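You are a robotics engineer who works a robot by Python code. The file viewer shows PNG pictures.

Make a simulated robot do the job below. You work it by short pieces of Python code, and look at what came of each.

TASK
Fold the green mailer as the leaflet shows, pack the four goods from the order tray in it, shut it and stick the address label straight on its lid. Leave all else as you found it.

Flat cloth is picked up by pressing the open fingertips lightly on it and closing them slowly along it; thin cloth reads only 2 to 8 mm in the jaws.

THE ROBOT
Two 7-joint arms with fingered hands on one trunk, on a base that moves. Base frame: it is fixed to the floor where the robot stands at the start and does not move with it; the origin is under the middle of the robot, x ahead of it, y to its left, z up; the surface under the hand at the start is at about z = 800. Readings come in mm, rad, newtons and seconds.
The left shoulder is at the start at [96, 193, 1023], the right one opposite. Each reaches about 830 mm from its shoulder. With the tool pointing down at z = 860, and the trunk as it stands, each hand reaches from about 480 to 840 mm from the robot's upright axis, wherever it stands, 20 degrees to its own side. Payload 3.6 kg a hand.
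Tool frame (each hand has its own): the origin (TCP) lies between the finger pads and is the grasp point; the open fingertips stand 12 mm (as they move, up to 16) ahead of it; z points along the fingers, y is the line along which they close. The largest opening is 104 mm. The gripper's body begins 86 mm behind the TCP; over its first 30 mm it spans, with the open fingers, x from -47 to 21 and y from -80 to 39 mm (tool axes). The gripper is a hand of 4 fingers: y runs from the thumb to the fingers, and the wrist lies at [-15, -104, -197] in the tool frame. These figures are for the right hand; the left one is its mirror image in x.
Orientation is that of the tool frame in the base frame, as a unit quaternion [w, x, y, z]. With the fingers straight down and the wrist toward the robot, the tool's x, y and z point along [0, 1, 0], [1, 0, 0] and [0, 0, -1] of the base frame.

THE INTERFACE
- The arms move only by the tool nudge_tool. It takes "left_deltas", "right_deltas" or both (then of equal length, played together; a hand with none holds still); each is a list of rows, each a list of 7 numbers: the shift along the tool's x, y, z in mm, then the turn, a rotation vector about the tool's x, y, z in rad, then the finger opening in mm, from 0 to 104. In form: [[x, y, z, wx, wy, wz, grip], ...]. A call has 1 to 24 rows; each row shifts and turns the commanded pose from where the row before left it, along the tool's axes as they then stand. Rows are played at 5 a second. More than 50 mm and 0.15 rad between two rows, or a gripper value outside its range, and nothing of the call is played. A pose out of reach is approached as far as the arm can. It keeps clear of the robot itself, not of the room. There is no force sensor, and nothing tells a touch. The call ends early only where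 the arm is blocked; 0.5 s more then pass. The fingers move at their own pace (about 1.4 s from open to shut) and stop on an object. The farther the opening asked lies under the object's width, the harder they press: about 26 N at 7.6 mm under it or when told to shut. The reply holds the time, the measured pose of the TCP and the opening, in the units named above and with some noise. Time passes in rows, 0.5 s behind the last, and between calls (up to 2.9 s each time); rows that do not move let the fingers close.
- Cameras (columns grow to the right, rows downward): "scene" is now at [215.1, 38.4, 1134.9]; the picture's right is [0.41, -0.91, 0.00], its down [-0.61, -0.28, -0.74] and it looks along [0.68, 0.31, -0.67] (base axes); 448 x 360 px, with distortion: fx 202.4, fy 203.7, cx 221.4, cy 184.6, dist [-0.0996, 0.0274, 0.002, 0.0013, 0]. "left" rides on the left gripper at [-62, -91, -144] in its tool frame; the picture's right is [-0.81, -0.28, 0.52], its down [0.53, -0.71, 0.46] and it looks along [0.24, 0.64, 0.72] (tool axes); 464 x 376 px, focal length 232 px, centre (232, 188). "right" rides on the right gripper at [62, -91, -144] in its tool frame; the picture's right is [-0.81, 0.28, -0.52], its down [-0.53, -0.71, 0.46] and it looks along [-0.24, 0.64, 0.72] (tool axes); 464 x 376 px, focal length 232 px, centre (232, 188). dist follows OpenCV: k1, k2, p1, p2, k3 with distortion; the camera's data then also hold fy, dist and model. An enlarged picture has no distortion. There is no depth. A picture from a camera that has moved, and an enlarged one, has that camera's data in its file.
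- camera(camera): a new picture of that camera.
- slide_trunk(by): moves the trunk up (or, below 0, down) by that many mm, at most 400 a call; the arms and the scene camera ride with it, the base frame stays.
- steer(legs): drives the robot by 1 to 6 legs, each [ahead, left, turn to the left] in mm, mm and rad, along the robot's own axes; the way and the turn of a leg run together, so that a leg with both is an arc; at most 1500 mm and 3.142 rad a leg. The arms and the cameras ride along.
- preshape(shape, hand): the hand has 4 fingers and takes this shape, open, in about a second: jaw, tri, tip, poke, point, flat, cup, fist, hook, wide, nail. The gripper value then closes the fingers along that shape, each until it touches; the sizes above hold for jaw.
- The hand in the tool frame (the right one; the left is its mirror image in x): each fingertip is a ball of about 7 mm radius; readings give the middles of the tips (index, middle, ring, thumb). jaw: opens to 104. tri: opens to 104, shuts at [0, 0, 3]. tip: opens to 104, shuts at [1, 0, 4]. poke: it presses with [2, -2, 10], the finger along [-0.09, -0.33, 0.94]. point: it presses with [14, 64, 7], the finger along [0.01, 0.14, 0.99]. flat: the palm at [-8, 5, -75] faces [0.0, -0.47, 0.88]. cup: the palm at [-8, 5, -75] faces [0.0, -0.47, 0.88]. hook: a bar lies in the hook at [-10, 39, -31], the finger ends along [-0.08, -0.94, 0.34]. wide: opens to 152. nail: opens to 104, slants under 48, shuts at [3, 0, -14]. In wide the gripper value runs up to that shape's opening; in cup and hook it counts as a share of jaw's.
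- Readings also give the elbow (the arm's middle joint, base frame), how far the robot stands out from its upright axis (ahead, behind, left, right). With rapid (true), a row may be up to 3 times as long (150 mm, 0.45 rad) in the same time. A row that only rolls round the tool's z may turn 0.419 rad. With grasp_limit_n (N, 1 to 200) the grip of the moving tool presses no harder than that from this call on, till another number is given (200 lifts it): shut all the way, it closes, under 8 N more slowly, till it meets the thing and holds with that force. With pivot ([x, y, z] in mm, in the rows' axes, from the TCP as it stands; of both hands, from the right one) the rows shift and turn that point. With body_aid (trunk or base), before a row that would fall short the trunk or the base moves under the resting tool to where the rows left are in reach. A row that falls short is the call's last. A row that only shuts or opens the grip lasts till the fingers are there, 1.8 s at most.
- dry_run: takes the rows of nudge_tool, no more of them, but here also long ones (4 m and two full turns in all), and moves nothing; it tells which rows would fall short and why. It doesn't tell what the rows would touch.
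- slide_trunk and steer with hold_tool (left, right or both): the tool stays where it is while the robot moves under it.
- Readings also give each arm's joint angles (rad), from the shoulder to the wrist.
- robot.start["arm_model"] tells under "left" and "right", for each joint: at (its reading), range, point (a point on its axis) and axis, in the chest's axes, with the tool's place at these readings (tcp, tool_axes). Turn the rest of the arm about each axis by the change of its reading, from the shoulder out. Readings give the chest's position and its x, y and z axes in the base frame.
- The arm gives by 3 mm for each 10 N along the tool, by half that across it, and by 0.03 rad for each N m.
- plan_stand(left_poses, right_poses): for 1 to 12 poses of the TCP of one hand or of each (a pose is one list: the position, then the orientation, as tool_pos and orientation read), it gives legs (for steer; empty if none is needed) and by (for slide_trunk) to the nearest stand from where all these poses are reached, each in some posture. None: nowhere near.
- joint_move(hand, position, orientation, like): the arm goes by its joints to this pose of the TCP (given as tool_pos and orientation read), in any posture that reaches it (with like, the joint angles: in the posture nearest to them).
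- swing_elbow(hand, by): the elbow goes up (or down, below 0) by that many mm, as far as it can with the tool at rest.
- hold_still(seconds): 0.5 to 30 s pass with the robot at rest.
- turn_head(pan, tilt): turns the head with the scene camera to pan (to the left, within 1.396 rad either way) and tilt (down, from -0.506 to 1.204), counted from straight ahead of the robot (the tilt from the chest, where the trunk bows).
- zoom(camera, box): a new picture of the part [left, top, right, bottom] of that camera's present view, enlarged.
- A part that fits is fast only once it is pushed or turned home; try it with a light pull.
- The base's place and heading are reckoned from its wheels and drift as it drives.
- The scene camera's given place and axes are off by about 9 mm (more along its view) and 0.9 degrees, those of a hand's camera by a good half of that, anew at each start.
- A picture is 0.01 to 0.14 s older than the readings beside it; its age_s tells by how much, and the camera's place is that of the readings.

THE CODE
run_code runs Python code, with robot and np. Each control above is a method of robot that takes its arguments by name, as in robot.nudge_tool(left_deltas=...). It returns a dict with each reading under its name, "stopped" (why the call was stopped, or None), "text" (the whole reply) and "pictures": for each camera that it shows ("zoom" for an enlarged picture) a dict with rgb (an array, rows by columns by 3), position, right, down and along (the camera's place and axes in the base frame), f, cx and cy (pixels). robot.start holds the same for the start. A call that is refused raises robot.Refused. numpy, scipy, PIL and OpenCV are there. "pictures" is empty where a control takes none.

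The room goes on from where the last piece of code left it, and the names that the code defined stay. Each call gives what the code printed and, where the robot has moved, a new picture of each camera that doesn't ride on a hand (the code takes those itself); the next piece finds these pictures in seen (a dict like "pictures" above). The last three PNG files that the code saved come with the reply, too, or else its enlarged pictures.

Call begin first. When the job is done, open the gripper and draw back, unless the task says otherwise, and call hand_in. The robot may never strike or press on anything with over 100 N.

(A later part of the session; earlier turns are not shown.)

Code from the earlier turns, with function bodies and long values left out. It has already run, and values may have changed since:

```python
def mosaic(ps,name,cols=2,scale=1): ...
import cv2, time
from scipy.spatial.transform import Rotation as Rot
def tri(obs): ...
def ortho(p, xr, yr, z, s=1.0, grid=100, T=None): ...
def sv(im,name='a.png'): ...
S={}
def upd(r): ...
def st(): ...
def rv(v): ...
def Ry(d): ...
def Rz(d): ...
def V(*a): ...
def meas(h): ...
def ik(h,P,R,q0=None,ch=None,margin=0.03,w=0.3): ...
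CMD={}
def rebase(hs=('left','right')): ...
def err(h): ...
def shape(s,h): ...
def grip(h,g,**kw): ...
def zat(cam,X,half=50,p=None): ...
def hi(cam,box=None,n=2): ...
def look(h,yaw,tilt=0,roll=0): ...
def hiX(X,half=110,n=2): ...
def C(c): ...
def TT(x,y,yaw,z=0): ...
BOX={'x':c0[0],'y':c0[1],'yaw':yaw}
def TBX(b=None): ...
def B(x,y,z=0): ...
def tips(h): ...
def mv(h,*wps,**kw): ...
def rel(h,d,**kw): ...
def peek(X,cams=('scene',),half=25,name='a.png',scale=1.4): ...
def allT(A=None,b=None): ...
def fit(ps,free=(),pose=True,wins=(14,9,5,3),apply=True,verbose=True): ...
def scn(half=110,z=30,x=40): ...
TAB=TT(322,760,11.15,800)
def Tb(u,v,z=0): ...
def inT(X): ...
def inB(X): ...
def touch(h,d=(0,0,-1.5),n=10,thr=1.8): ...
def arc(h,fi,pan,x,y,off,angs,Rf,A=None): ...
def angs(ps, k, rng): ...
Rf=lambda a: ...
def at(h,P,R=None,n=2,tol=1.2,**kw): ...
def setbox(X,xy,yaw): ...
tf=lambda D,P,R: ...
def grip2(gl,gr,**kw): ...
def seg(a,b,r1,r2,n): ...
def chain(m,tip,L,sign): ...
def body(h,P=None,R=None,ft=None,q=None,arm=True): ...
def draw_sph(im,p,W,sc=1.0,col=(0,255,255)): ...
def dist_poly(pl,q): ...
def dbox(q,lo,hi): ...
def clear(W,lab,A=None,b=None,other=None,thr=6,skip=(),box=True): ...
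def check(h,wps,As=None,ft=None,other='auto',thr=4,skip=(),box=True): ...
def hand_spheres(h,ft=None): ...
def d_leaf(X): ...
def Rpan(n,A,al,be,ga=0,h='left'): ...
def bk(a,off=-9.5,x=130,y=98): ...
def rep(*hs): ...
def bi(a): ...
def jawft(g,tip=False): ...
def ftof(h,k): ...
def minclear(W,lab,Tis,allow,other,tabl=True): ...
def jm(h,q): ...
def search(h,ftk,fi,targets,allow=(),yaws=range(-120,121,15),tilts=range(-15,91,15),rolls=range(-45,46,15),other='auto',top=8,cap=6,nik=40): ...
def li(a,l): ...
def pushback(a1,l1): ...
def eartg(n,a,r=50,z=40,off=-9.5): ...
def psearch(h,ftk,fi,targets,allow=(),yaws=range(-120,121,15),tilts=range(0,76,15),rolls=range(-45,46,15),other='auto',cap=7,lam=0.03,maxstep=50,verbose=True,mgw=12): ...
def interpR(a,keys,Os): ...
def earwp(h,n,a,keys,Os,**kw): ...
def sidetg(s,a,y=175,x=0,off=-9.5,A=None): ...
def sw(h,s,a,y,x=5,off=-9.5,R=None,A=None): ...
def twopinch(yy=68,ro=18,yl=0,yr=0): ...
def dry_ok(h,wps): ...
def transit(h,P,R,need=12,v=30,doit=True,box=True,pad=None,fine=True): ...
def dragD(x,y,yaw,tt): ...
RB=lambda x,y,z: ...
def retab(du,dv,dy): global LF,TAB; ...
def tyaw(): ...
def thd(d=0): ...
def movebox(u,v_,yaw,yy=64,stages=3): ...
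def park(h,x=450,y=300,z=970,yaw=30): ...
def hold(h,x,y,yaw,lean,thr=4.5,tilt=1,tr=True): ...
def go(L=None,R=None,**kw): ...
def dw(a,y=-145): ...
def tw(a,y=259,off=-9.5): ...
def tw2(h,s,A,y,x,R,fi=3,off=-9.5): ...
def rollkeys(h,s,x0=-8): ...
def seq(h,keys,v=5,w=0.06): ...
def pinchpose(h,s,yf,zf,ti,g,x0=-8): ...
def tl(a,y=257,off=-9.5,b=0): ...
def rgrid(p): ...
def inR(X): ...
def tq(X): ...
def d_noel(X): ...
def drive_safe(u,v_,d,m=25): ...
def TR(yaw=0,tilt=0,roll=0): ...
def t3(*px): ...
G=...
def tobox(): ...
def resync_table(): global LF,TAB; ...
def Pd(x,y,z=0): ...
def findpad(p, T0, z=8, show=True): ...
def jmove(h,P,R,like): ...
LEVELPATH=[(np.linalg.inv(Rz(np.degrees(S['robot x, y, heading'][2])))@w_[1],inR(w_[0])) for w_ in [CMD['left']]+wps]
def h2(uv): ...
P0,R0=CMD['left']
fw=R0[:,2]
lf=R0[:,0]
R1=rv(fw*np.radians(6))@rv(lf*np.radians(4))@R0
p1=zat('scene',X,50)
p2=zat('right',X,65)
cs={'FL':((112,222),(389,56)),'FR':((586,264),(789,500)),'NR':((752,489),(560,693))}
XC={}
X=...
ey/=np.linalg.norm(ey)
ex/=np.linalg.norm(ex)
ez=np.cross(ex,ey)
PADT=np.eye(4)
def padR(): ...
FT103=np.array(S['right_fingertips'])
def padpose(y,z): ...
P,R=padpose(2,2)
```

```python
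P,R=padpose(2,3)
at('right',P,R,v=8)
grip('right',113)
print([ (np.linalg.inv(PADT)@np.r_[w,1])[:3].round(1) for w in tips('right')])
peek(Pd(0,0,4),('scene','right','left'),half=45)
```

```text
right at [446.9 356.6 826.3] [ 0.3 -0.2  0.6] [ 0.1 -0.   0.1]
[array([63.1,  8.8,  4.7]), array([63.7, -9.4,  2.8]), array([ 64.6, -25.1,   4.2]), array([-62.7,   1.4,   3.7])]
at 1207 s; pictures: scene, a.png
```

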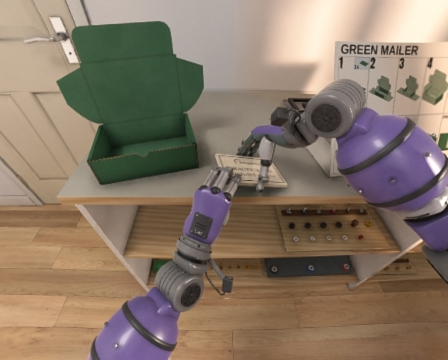

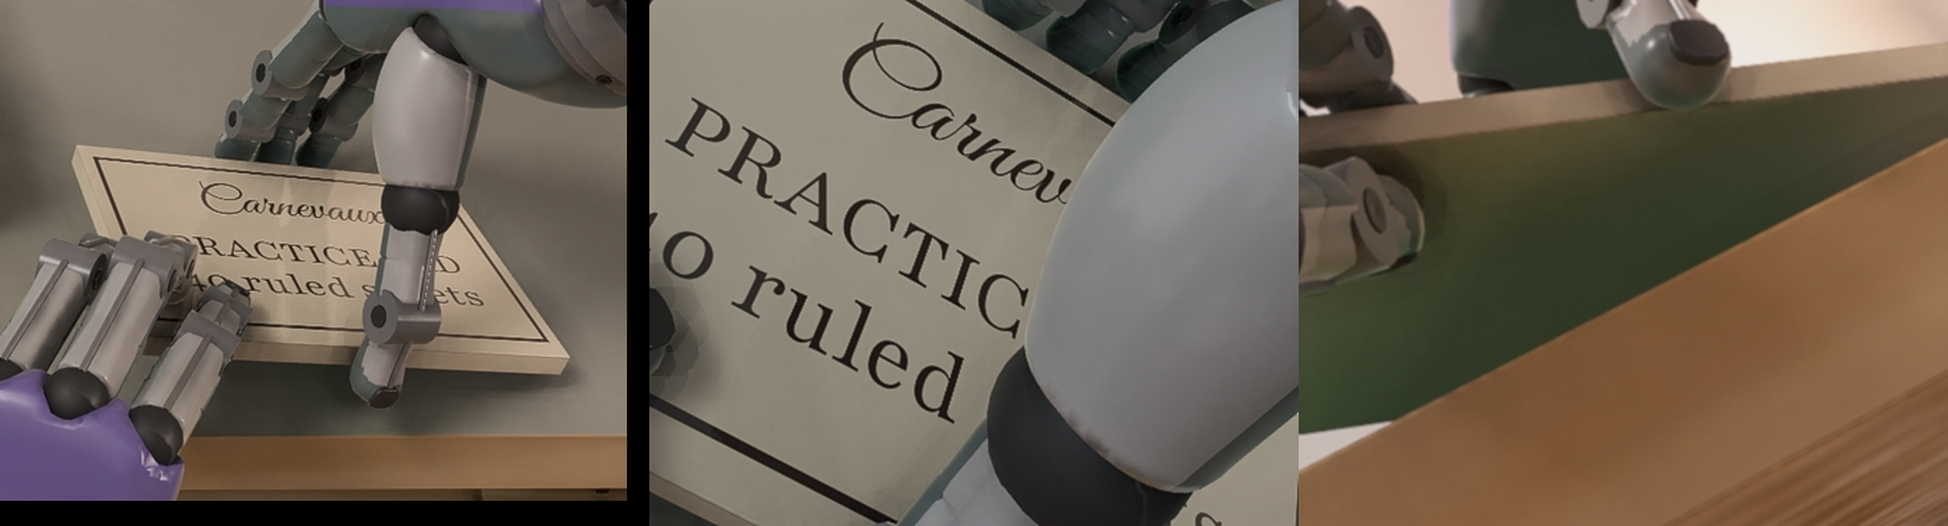

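```python
rel('right',-PADT[:3,2]*0.8,quiet=True)
print(grip('right',80,grasp_limit_n=10))
print([ (np.linalg.inv(PADT)@np.r_[w,1])[:3].round(1) for w in tips('right')], err('right'),err('left'))
peek(Pd(0,0,4),('scene','right','left'),half=45)
```

```text
103.6
[array([59.9,  8.6,  2.8]), array([55.6, -9. , -1.3]), array([ 55.9, -26.2,   2.1]), array([-59.9,   0.5,   0.2])] (array([-0.038, -0.431,  0.267]), array([0.219, 0.022, 0.407])) (array([-0.81 , -0.753, -0.1  ]), array([ 0.03 , -0.124,  0.034]))
at 1209 s; pictures: scene, a.png
```

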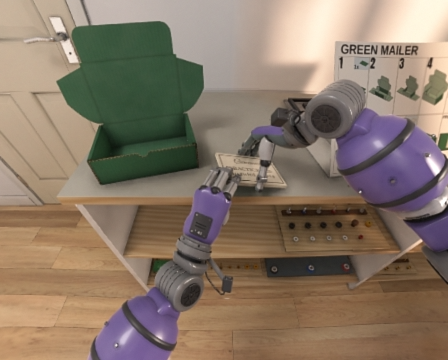

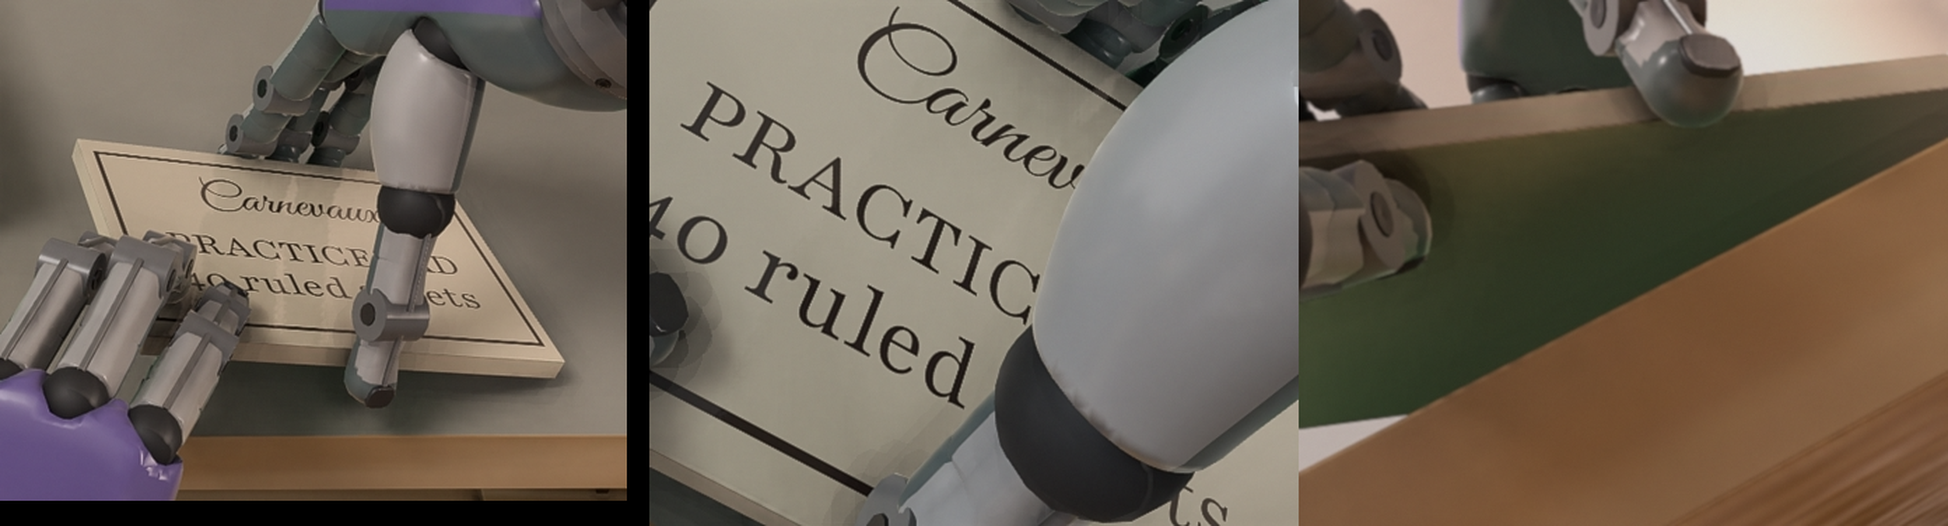

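```python
print(grip('left',12)); print(grip('left',26))
P0,R0=CMD['left']
mv('left',(P0-R0[:,2]*25+R0[:,0]*8,R0),(P0-R0[:,2]*55+R0[:,0]*25,R0),v=10)
print(S['right_width'],[ (np.linalg.inv(PADT)@np.r_[w,1])[:3].round(1) for w in tips('right')])
peek(Pd(0,0,4),('scene','right','left'),half=55)
```

```text
12.7
26.7
left [336.5 416.  851.1] err [-1.2 -0.5 -0.3] [-0.1 -0.1  0.2] w 26.6
  WARN left [0.461, 0.36, -0.534, 2.093, 0.602, 0.429, -0.579]
99.9 [array([57.5,  8.4,  1.7]), array([55.1, -8.3, -1.6]), array([ 54.8, -24.8,   1.7]), array([-62.2,  -0.6,  -0.7])]
at 1212 s; pictures: scene, a.png
```

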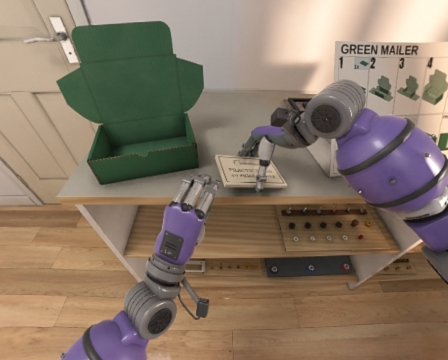

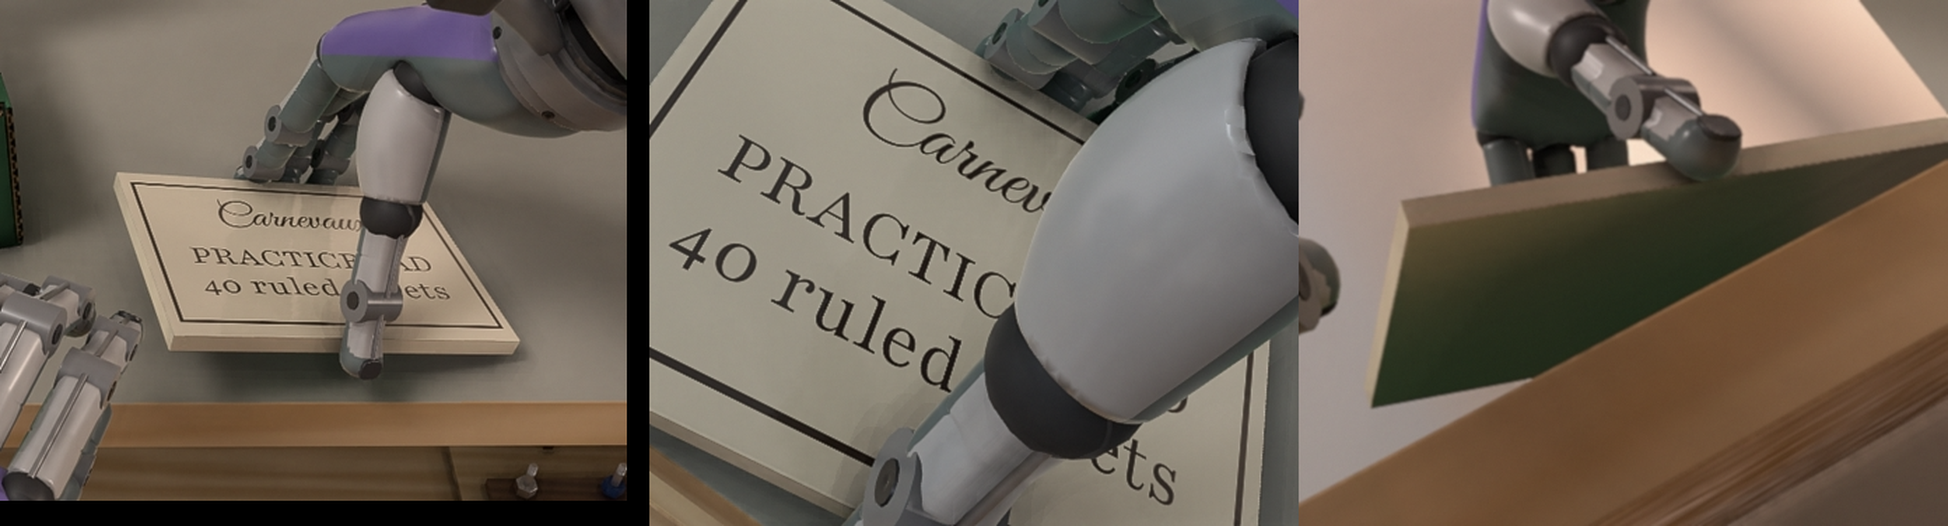

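```python
P0,R0=CMD['right']
R1=look(0,np.degrees(np.arctan2(PADT[1,0],PADT[0,0])),1.2,0)@Ry(5)
mv('right',(P0+V(0,0,8),R1),v=4,w=0.04)
print(S['right_width'],np.array(S['right_fingertips']))
upd(robot.hold_still(seconds=2)); print(S['right_width'],np.array(S['right_fingertips']))
X=meas('right')[0]
p1=zat('scene',X,50); p2=zat('left',X,110)
sv(cv2.resize(p1['rgb'],None,fx=2,fy=2,interpolation=cv2.INTER_CUBIC),'a.png'); sv(cv2.resize(p2['rgb'],None,fx=2,fy=2,interpolation=cv2.INTER_CUBIC),'b.png'); sv(C('right')['rgb'],'c.png')
```

```text
right [447.8 357.5 833. ] err [1.4 0.6 0.1] [ 0.1 -0.1 -0.1] w 100.0
100.0 [[  6.1  59.2   3.6]
 [-11.2  54.8   4.1]
 [-28.1  55.4  -0.2]
 [  0.8 -60.2   0.9]]
100.1 [[  6.1  59.2   3.6]
 [-11.2  54.8   4.1]
 [-26.6  55.9   0. ]
 [ -0.5 -61.    0.7]]
at 1216 s; pictures: scene, a.png, b.png, c.png
```

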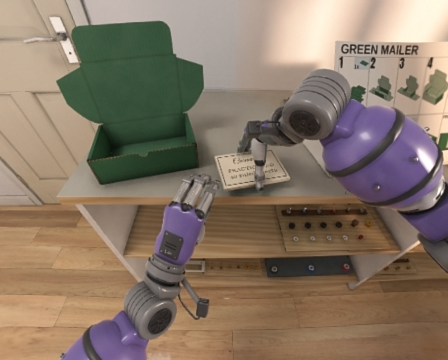

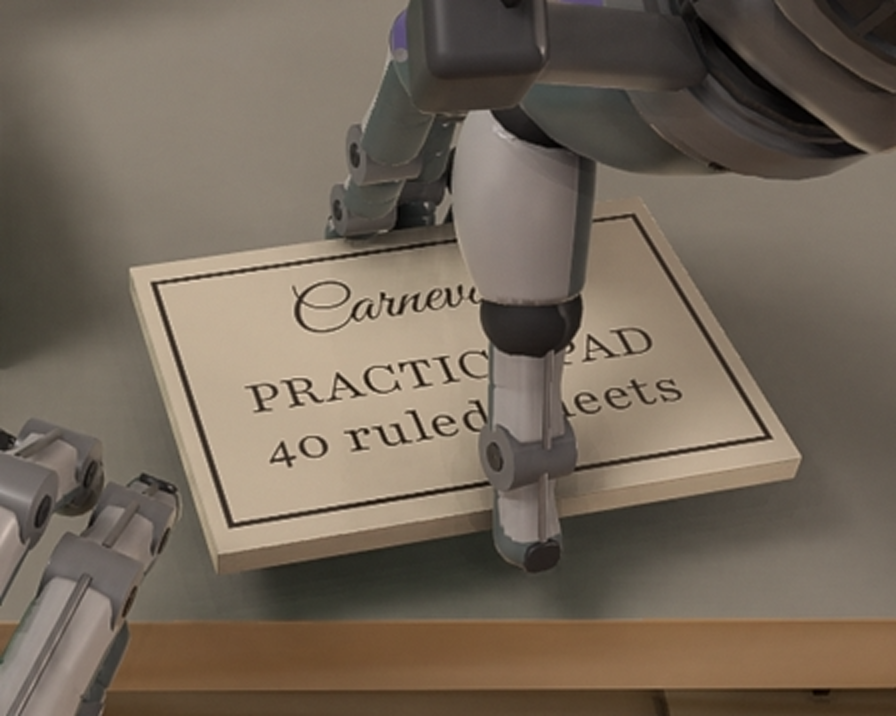

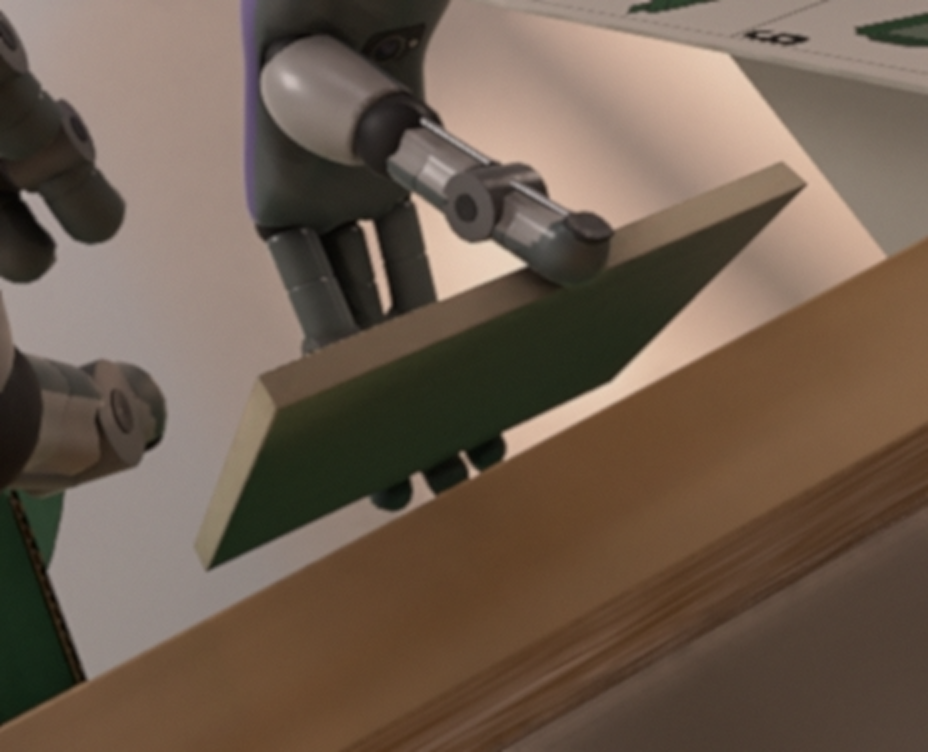

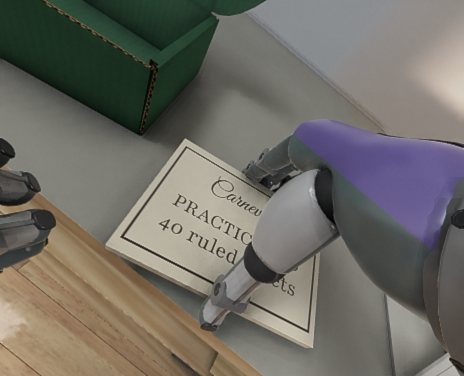

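```python
cs={'FL':((130,268),(196,546)),'NL':((218,556),(260,377)),'NR':((802,457),(781,162))}
XC={}
for k,(a,b) in cs.items():
    X,e=tri([(p1,h2(a)),(p2,h2(b))]); XC[k]=X; print(k,inT(X).round(1),np.round(e,1))
ey=XC['NL']-XC['NR']; print(np.linalg.norm(ey)); ey/=np.linalg.norm(ey); ex=XC['FL']-XC['NL']; print(np.linalg.norm(ex)); ex-=ey*(ex@ey); ex/=np.linalg.norm(ex); ez=np.cross(ex,ey)
print(ex,ey,ez,np.degrees(np.arccos(ez[2])))
PADT=np.eye(4); PADT[:3,:3]=np.c_[ex,ey,ez]; PADT[:3,3]=(XC['FL']+XC['NR'])/2-ez*8
print([ (np.linalg.inv(PADT)@np.r_[w,1])[:3].round(1) for w in tips('right')])
def T4(P,R):
    T=np.eye(4); T[:3,:3]=R; T[:3,3]=P; return T
PADinR=np.linalg.inv(T4(*meas('right')))@PADT
p=scn(100,z=70,x=20); fit([p],[],wins=(14,9,5,3)); print(BOX)
def hand_for(Tobj,ObjInH):
    T=Tobj@np.linalg.inv(ObjInH); return T[:3,3],T[:3,:3]
for z in (110,60,8):
    P,R=hand_for(TBX()@TT(0,0,0,z),PADinR); q,e=ik('right',P,R,np.array(S['right_joint angles'])); print(z,inB(P).round(1),e,q.round(2),minclear(*body('right',P,R,hand_spheres('right'),q),{n:np.linalg.inv(T) for n,T in allT().items()},(),body('left')[0]))
```

```text
FL [  99.4 -366.5   35.7] [0.5 0.5]
NL [  -2.6 -389.3   30.3] [0.1 0.1]
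NR [  30.6 -532.9   33.1] [1.1 1.1]
147.37295576931314
104.65840624535896
[0.891 0.452 0.051] [-0.451  0.892 -0.019] [-0.054 -0.007  0.999] 3.136796321231122
[array([59.3,  9.6,  1.6]), array([55. , -7.6, -0.7]), array([ 56.3, -23.3,   1.7]), array([-60.7,   1.5,   7.4])]
{'x': 458.1, 'y': 625.8, 'yaw': 28.5} n 264 med 0.68
{'x': 458.088054001427, 'y': 625.823660809971, 'yaw': 28.542059336100827}
110 [  0.3   2.5 116.3] 0.0013476254371009657 [ 2.19 -0.3  -1.13  0.71  0.9  -1.31  0.73] (np.float64(12.228221429201767), 'f0-lid')
60 [ 0.3  2.5 66.3] 0.002896098782452057 [ 2.18 -0.25 -1.39  0.77  1.06 -1.18  0.83] (np.float64(10.002679843028378), 't3-front')
8 [ 0.3  2.5 14.3] 0.0024309849867074126 [ 2.09 -0.24 -1.43  0.78  1.   -1.1   0.86] (np.float64(-0.6622545839713894), 't1-base')
at 1216 s; pictures: 1479_zoom.png, 1480_zoom.png, 1481_zoom.png
```

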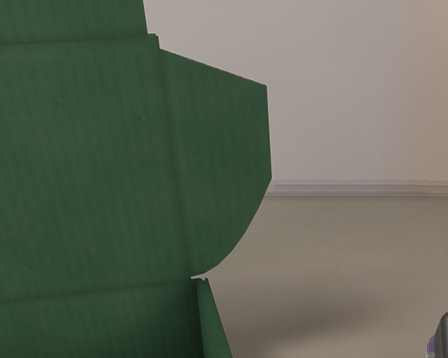

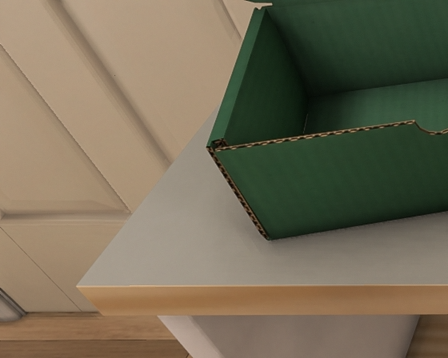

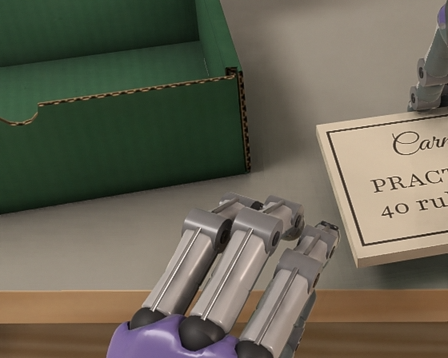

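```python
print(inB(PADT[:3,3]))
def objpath(wl,ObjInH): return [hand_for(TBX()@TT(*w),ObjInH) for w in wl]
def dens(wps,h,step=12):
    out=[]; Pa,Ra=CMD[h]
    for P,R in wps:
        d=Rot.from_matrix(Ra.T@R).as_rotvec(); n=int(max(1,np.ceil(max(np.linalg.norm(P-Pa)/step,np.linalg.norm(d)/0.08))))
        out+=[(Pa+(P-Pa)*t,Ra@rv(d*t)) for t in np.linspace(0,1,n+1)[1:]]; Pa,Ra=P,R
    return out
def pathclear(h,wps,allow=(),step=15,ft=None):
    o='left' if h=='right' else 'right'; oth=body(o)[0]; hs=hand_spheres(h,ft); q=np.array(S[h+'_joint angles']); Tis={n:np.linalg.inv(T) for n,T in allT().items()}; out=[]
    for P,R in dens(wps,h,step):
        q,e=ik(h,P,R,q); m,w=minclear(*body(h,P,R,hs,q),Tis,allow,oth); out.append('%s %.0f%s'%(w,m,'' if e<1 else ' IK%.0f'%e))
    print(out); print(q.round(2))
x0,y0,_=inB(PADT[:3,3])
wps=objpath([(x0,y0,0,95),(-12,y0+60,0,98),(-12,-60,0,98),(0,0,0,92)],PADinR)
pathclear('right',wps); print(dry_ok('right',wps+objpath([(0,0,0,10)],PADinR)))
```

```text
[-137.358 -233.414   24.971]
['t1-table 34', 't1-table 48', 't1-table 61', 't3-other 73', 't3-other 78', 't3-other 74', 't3-other 73', 't3-other 73', 't0-outR 75', 't0-outR 69', 't0-outR 64', 't0-outR 58', 'f0-dustR 48', 'f0-dustR 35', 'f0-dustR 21', 'f0-dustR 21', 'f1-dustR 21', 't0-spR 18', 't1-spR 16', 't1-spR 15', 't2-spR 18', 't2-spR 22', 'f0-lid 24', 'f0-lid 22', 'f0-lid 19', 'f0-lid 17', 'f0-lid 14', 'f0-lid 12']
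[ 2.26 -0.26 -1.41  0.74  1.15 -1.2   0.81]
(True, 'every row is in reach')
at 1216 s; pictures: scene
```

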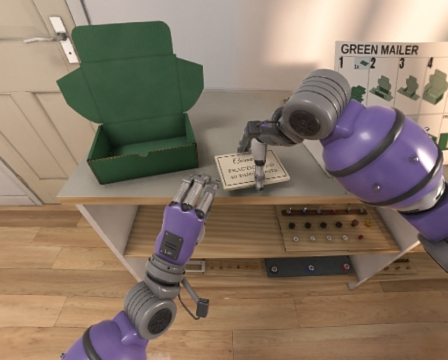

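```python
wps=objpath([(-90,-232,0,30),(-25,-228,0,40),(-14,-222,0,94),(-14,-190,0,97)],PADinR)
pathclear('right',wps)
mv('right',*wps,v=9,w=0.04)
print(S['right_width'],np.array(S['right_fingertips']))
pr=C('right'); sv(pr['rgb'],'c.png')
if S['right_width']>97:
    mv('right',*objpath([(-12,-60,0,97),(0,0,0,92)],PADinR),v=9,w=0.04)
    print(S['right_width'],err('right'))
    peek(B(0,0,70),('scene','right'),half=75)
```

```text
['t1-table 21', 't1-table 22', 't1-table 22', 't1-table 23', 't1-table 25', 't1-table 27', 't1-table 29', 't1-table 31', 't1-table 33', 't1-table 46', 'f0-dustR 59', 'f0-dustR 53', 'f0-dustR 48', 'f0-dustR 40', 'f0-dustR 33', 'f0-dustR 28']
[ 2.01  0.19 -0.96  1.18  0.9  -1.43  0.57]
right [534.6 454.3 903.7] err [-1.  -0.3 -1.1] [ 0.2 -0.3  0.1] w 101.7
101.7 [[  5.9  57.    2.3]
 [-11.   54.4   3.9]
 [-27.4  55.5  -0.4]
 [ -0.5 -61.    0.7]]
right [456.  626.8 899.8] err [-1.1 -1.4  0. ] [ 0.1 -0.   0. ] w 101.4
101.4 (array([-1.11 , -1.39 ,  0.028]), array([ 0.084, -0.016,  0.049]))
at 1227 s; pictures: scene, c.png, a.png
```

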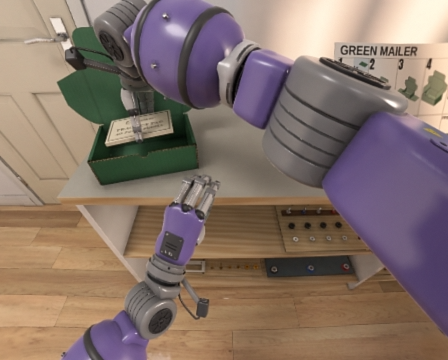

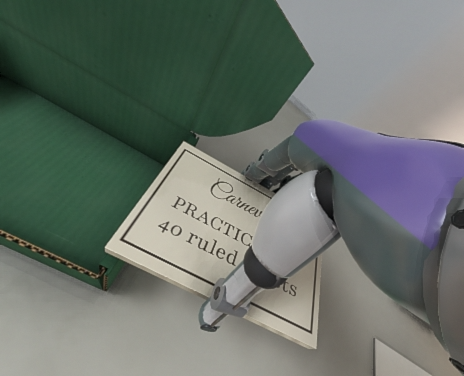

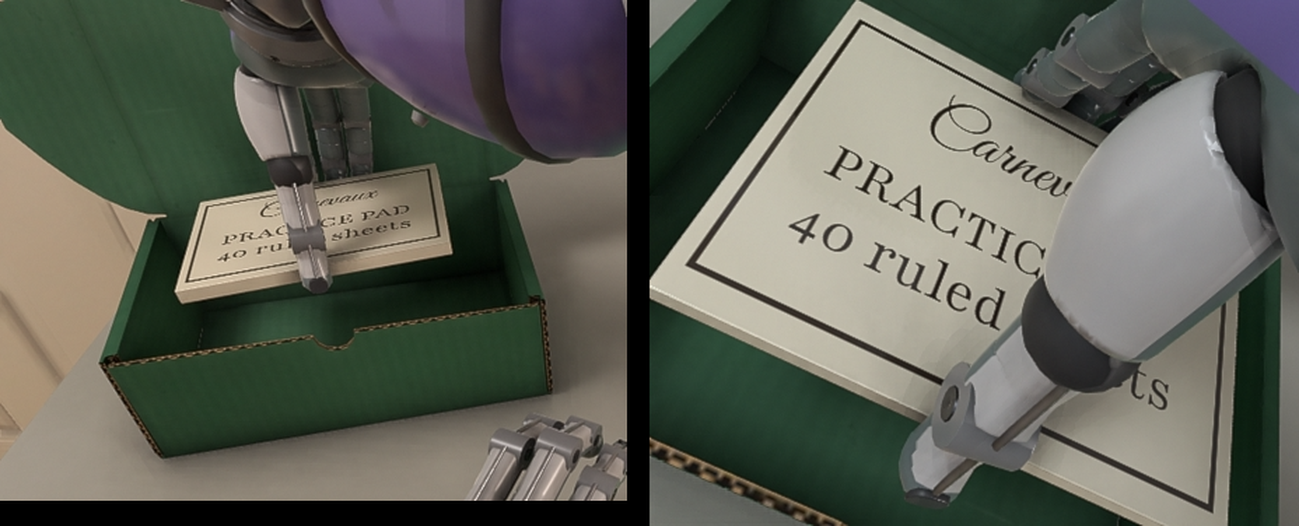

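```python
wps=objpath([(2,0,0,60),(2,0,0,14)],PADinR)
pathclear('right',wps)
mv('right',*wps,v=8,w=0.04)
touch('right',(0,0,-1.5),n=7,thr=1.0)
print([inB(w).round(1) for w in tips('right')],S['right_width'])
peek(B(0,0,20),('scene','right'),half=65)
```

```text
['f0-lid 10', 'f0-lid 9', 'f0-lid 9', 'f0-back 8', 'f0-back 8', 'f0-back 7', 't1-base 6']
[ 2.09 -0.25 -1.39  0.76  0.98 -1.12  0.84]
right [459.1 627.5 823.3] err [ 0.2 -1.6  1.5] [-0.  -0.2  0.3] w 102.3
right touch 1.5 [1.0, 1.3, 0.8, 1.9, 3.0] tips z [813.7 810.8 812.3 817. ] cmd [458.9 629.1 814.3]
[array([58.5, 10.3, 12.2]), array([55.2, -6.4,  9.4]), array([ 55.2, -22.8,  10.8]), array([-60.2,   2.2,  15.5])] 95.8
at 1232 s; pictures: scene, a.png
```

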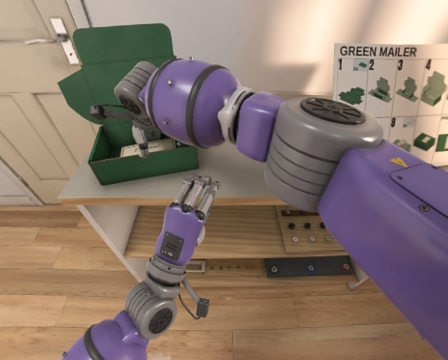

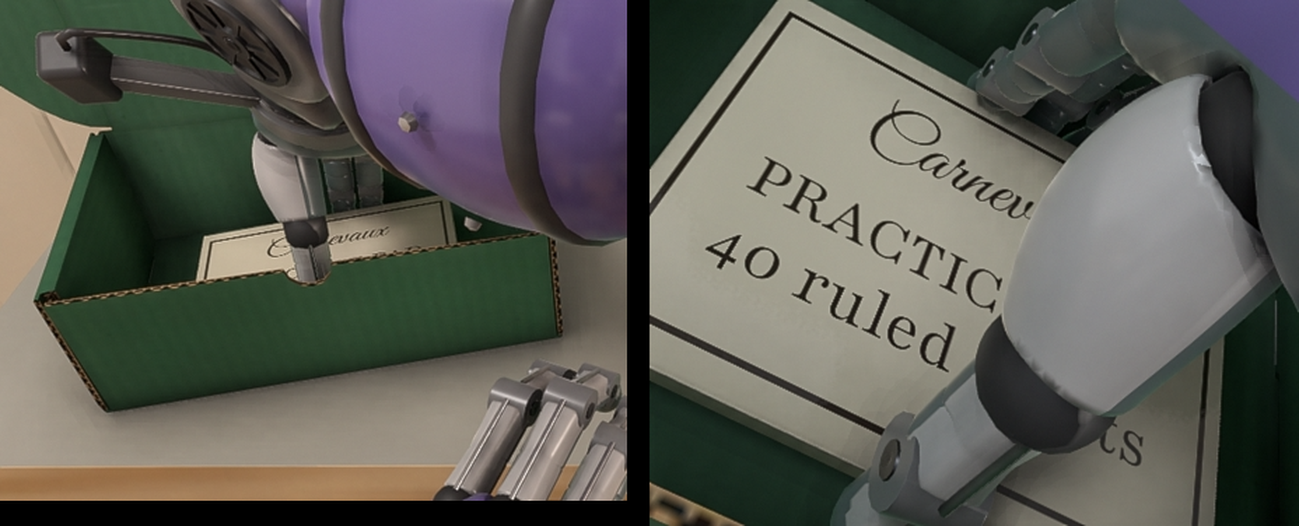

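```python
rel('right',(0,0,2),quiet=True)
print(grip('right',108)); print(grip('right',114))
print([inB(w).round(1) for w in tips('right')])
rel('right',(0,0,20),v=6)
p1=C('right')
print(grip('right',80))
rel('right',V(0,0,30)-TBX()[:3,0]*8,v=15)
rel('right',V(0,0,60)-TBX()[:3,0]*8,v=20)
p2=C('right'); mosaic([p1,p2],'a.png',cols=2,scale=1.4)
```

```text
106.9
111.9
[array([61.3,  9. , 11.9]), array([66.3, -8. , 12.3]), array([ 64.2, -25.5,  13.5]), array([-63.3,   1. ,  17.3])]
right [458.9 627.9 837.7] err [ 0.  -1.2  1.4] [ 0.1 -0.   0.1] w 111.0
78.9
right [449.8 622.7 866.9] err [-2.  -2.6  0.6] [0.1 0.1 0.1] w 78.8
right [443.1 619.2 927.3] err [-1.7 -2.3  1. ] [0.  0.1 0.1] w 78.8
at 1239 s; pictures: scene, a.png
```

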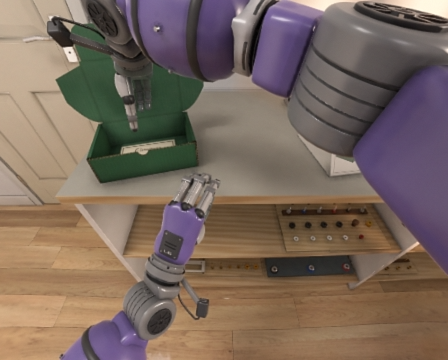

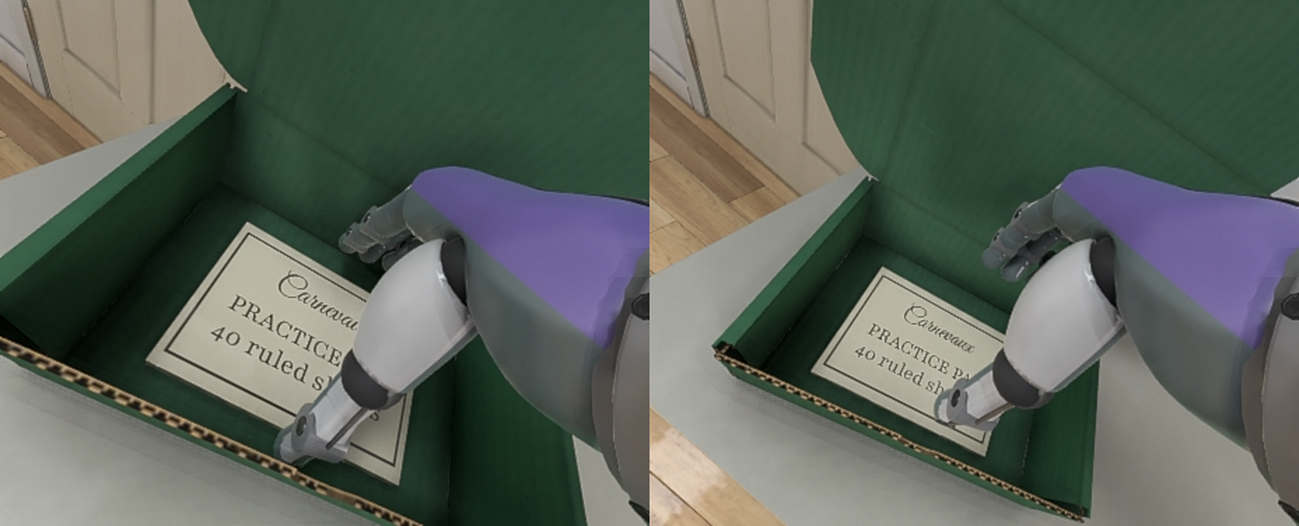

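```python
transit('right',RB(450,-300,1020),look(0,np.degrees(S['robot x, y, heading'][2])+20,10),fine=False)
for R_,p_ in LEVELPATH: print(np.round(p_), np.round(R_[:,2],2), np.round(R_[:,1],2))
print(inR(meas('left')[0]), S['left_joint angles'])
```

```text
[541. 199. 900.] [ 0.33 -0.09 -0.94] [ 0.91 -0.24  0.34]
[561. 180. 895.] [ 0.42 -0.11 -0.9 ] [ 0.85 -0.29  0.44]
[577. 160. 889.] [ 0.51 -0.15 -0.85] [ 0.79 -0.33  0.52]
[588. 140. 883.] [ 0.58 -0.19 -0.79] [ 0.71 -0.35  0.61]
[594. 120. 877.] [ 0.65 -0.23 -0.72] [ 0.63 -0.37  0.68]
[595. 102. 871.] [ 0.71 -0.28 -0.65] [ 0.55 -0.36  0.76]
[591.  85. 865.] [ 0.76 -0.33 -0.56] [ 0.46 -0.34  0.82]
[583.  72. 859.] [ 0.8  -0.36 -0.48] [ 0.38 -0.31  0.87]
[570.  62. 853.] [ 0.84 -0.39 -0.38] [ 0.29 -0.26  0.92]
[553.  55. 847.] [ 0.87 -0.41 -0.28] [ 0.21 -0.21  0.95]
[532.  53. 842.] [ 0.89 -0.42 -0.19] [ 0.14 -0.14  0.98]
[508.  54. 836.] [ 0.91 -0.4  -0.09] [ 0.07 -0.07  1.  ]
[480.  60. 830.] [ 0.93 -0.37  0.  ] [ 0. -0.  1.]
[482.918  22.153 851.3  ] [0.461, 0.358, -0.529, 2.103, 0.604, 0.417, -0.581]
at 1244 s; pictures: scene
```

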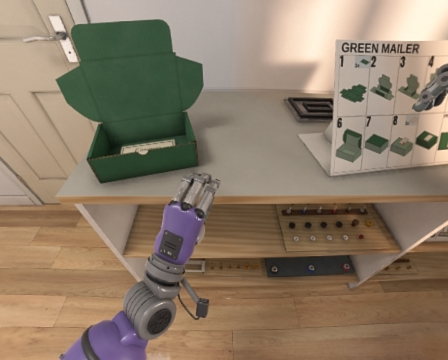

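```python
BOXT=np.linalg.inv(TAB)@TBX()
drive_safe(-720,-380,0)
Rr=Rz(np.degrees(S['robot x, y, heading'][2]))
wps=[(RB(*p_),Rr@R_) for R_,p_ in LEVELPATH[::-1]]
print(dry_ok('left',wps)); pathclear('left',wps,step=40)
mv('left',*wps,v=25,w=0.1)
print(S['left_joint angles'])
```

```text
drive clearance (np.float64(31.51070199456241), 'x-table')
robot [-332.2, 232.7, 0.248] None
(True, 'every row is in reach')
['t2-table 230', 't2-table 230', 't2-table 216', 't2-table 202', 't2-table 190', 't2-table 178', 't2-table 169', 't2-table 159', 't2-table 152', 't2-table 145', 't2-table 140', 't2-table 135', 't2-table 133', 't2-table 130', 't2-table 130', 't2-table 129', 't2-table 131', 't2-table 132', 't2-table 135', 't2-table 139', 't2-table 144', 't2-table 149', 't2-table 156', 't2-table 164', 't2-table 173', 't2-table 182']
[ 1.23  0.9  -0.3   2.31  0.79 -1.39  0.57]
left [144.1 557.3 898.9] err [ 0.7 -1.2 -0.6] [-0.3 -0.2  0.2] w 26.6
[1.134, 0.394, 0.024, 2.306, 0.585, -1.728, 0.154]
at 1253 s; pictures: scene
```

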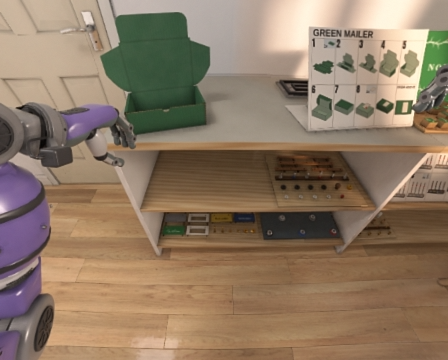

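```python
hdg=lambda: np.degrees(S['robot x, y, heading'][2])
transit('left',RB(400,340,1060),look(0,hdg()-20,30),fine=False)
shape('jaw','right'); print(S['right_width'])
transit('right',RB(480,-230,980),look(0,hdg()+20,10),fine=False)
print(S['left_joint angles'],S['right_joint angles'])
drive_safe(-650,-1370,0)
drive_safe(-480,-1370,-12)
upd(robot.turn_head(pan=-0.45,tilt=0.75))
print(G)
```

```text
97.9
[0.998, 0.998, 0.834, 2.306, 1.557, -1.714, 0.195] [2.3, 1.381, -1.201, 2.271, 1.442, -1.22, 0.602]
drive clearance (np.float64(162.62546600886276), 'x-rwall')
robot [-28.9, -701.2, 0.252] None
drive clearance (np.float64(131.75317269896232), 'x-rwall')
robot [141.6, -671.7, 0.031] None
{'pen': (304.5, -1630.5, 90, 32, 21), 'red': (441, -1735, 7, 50, 17), 'blue': (441.5, -1634, 37, 30, 16), 'pad': (312, -1722.6, 103, 105, 13.5)}
at 1273 s; pictures: scene
```

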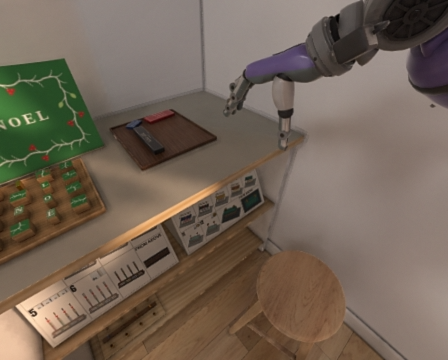

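```python
p=hiX(Tb(200,-1650,5),150)
o=ortho(p,(-60,620),(-2100,-1250),0,1.2,100,TAB); sv(o,'a.png')
```

```text
at 1273 s; pictures: a.png
```

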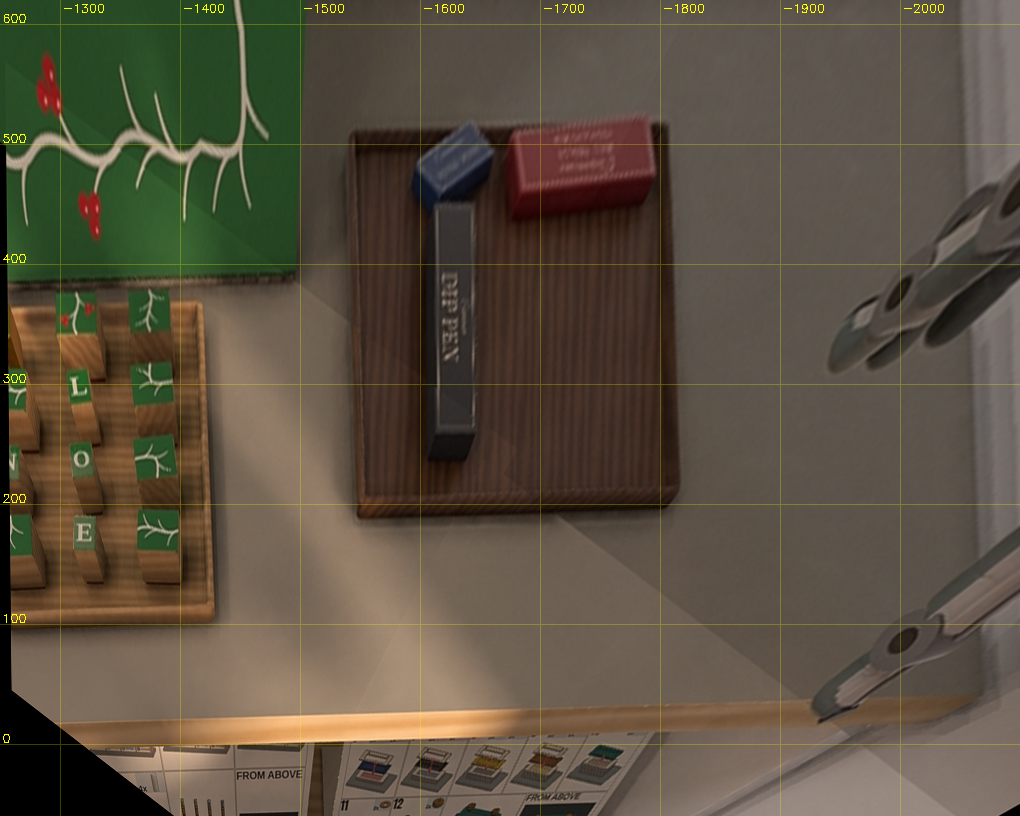

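```python
drive_safe(-250,-1382,-1)
p=hiX(Tb(350,-1680,10),90)
o=ortho(p,(170,520),(-1830,-1520),20,2.6,50,TAB); sv(o,'a.png'); sv(p['rgb'],'b.png'); st()
```

```text
drive clearance (np.float64(49.3734609144193), 'x-table')
robot [363.6, -620.4, 0.035] stopped in leg 1: the robot was blocked; the commanded pose is now the measured one
time 1280.8; stopped stopped in leg 1: the robot was blocked; the commanded pose is now the measured one; left_tool_pos [751.9, -275.0, 1058.0]; left_orientation [0.208, 0.781, 0.57, 0.152]; left_width 26.6; right_tool_pos [851.4, -840.9, 981.9]; right_orientation [0.049, 0.556, 0.827, 0.071]; right_width 97.9; robot x, y, heading [363.6, -620.4, 0.035]; chest position [440.8, -622.8, 1046.7]; trunk travel left (down, up) [-261.0, 275.0];
at 1281 s; pictures: scene, a.png, b.png
```

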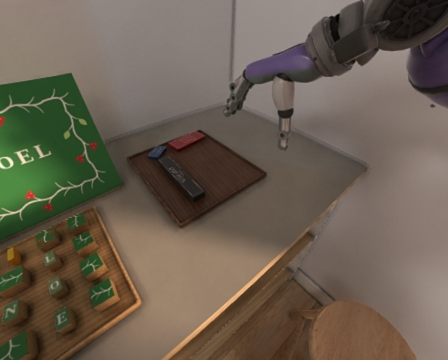

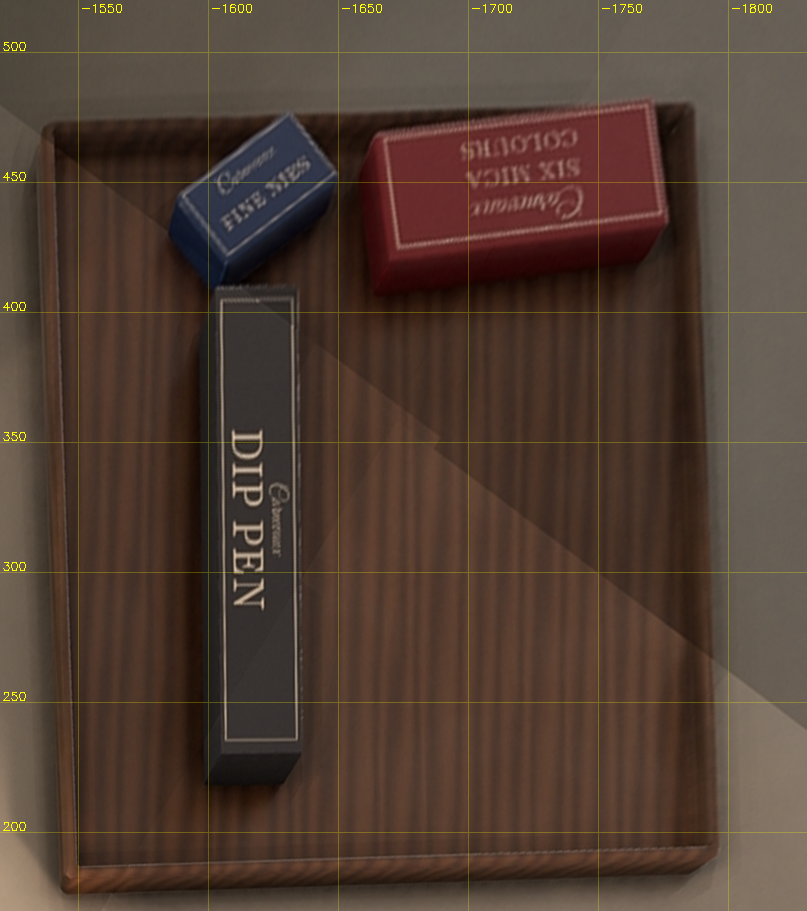

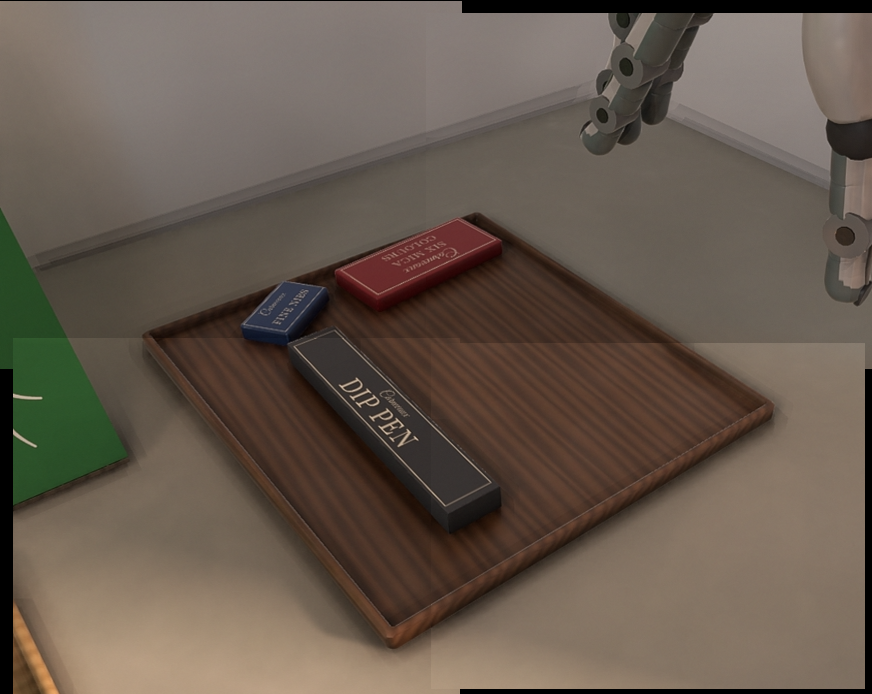

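```python
print(inT(V(*S['robot x, y, heading'][:2],0)), hdg()-tyaw())
print({k:v for k,v in S.items() if 'stand' in k or 'ahead' in k})
upd(robot.steer(legs=[[-25,0,0]])); rebase(); print(S['stopped'],S['robot x, y, heading'])
ps=[]
for pan,tl in ((0.5,1.2),(-0.7,1.2)):
    upd(robot.turn_head(pan=pan,tilt=tl)); ps.append(C('scene'))
mosaic(ps,'a.png',cols=2,scale=1.8)
```

```text
[ -250.544 -1376.678  -800.   ] -11.817121519573378
{'stands out': [556.0, 290.0, 539.0, 562.0]}
None [337.2, -626.0, 0.033]
at 1285 s; pictures: scene, a.png
```

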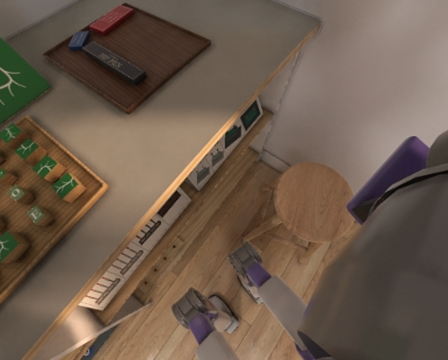

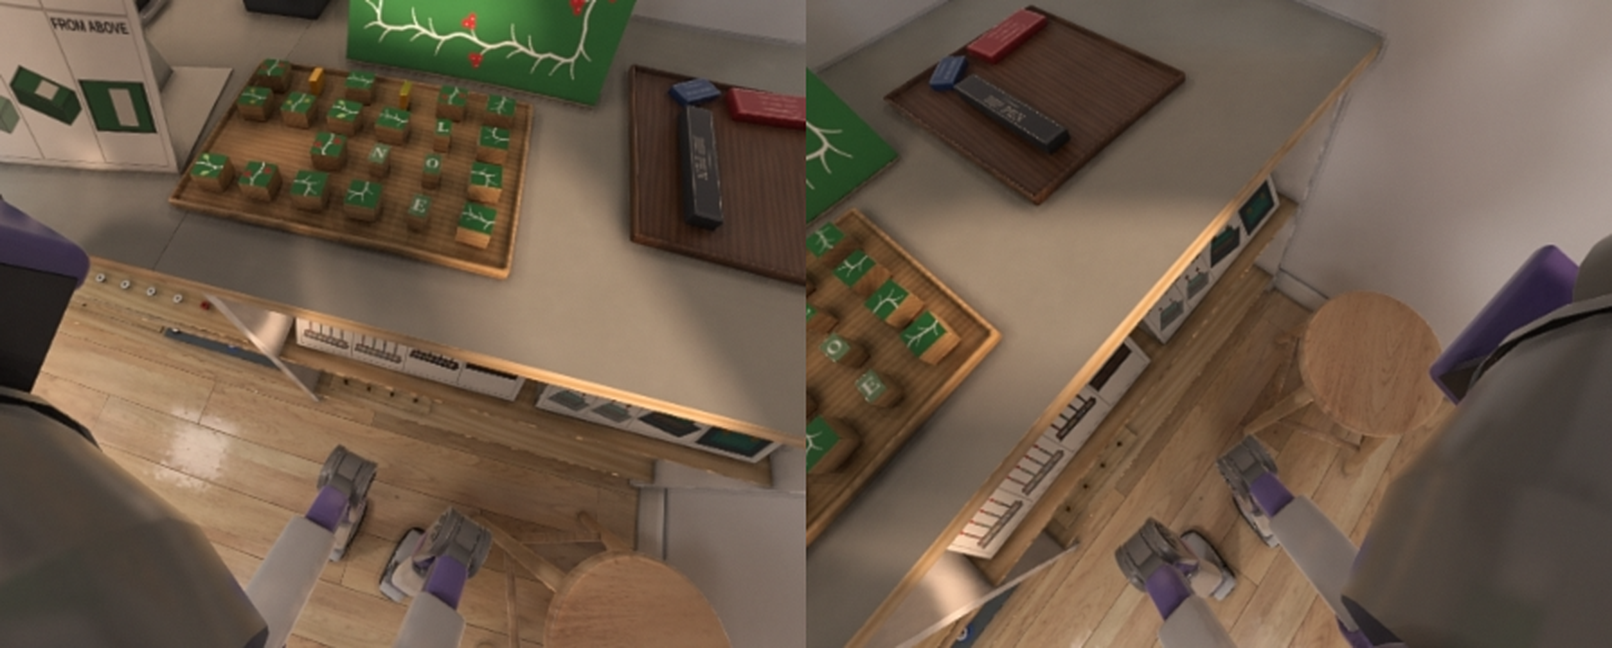

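```python
p=hi('scene',[150,130,400,360],2)
o=ortho(p,(-600,200),(-2100,-1200),-800,0.9,100,TAB); o2=ortho(p,(-600,200),(-2100,-1200),-350,0.9,100,TAB); sv(np.hstack([o,o2]),'a.png'); print(inT(V(*S['robot x, y, heading'][:2],0)))
```

```text
[ -277.615 -1375.785  -800.   ]
at 1285 s; pictures: a.png
```

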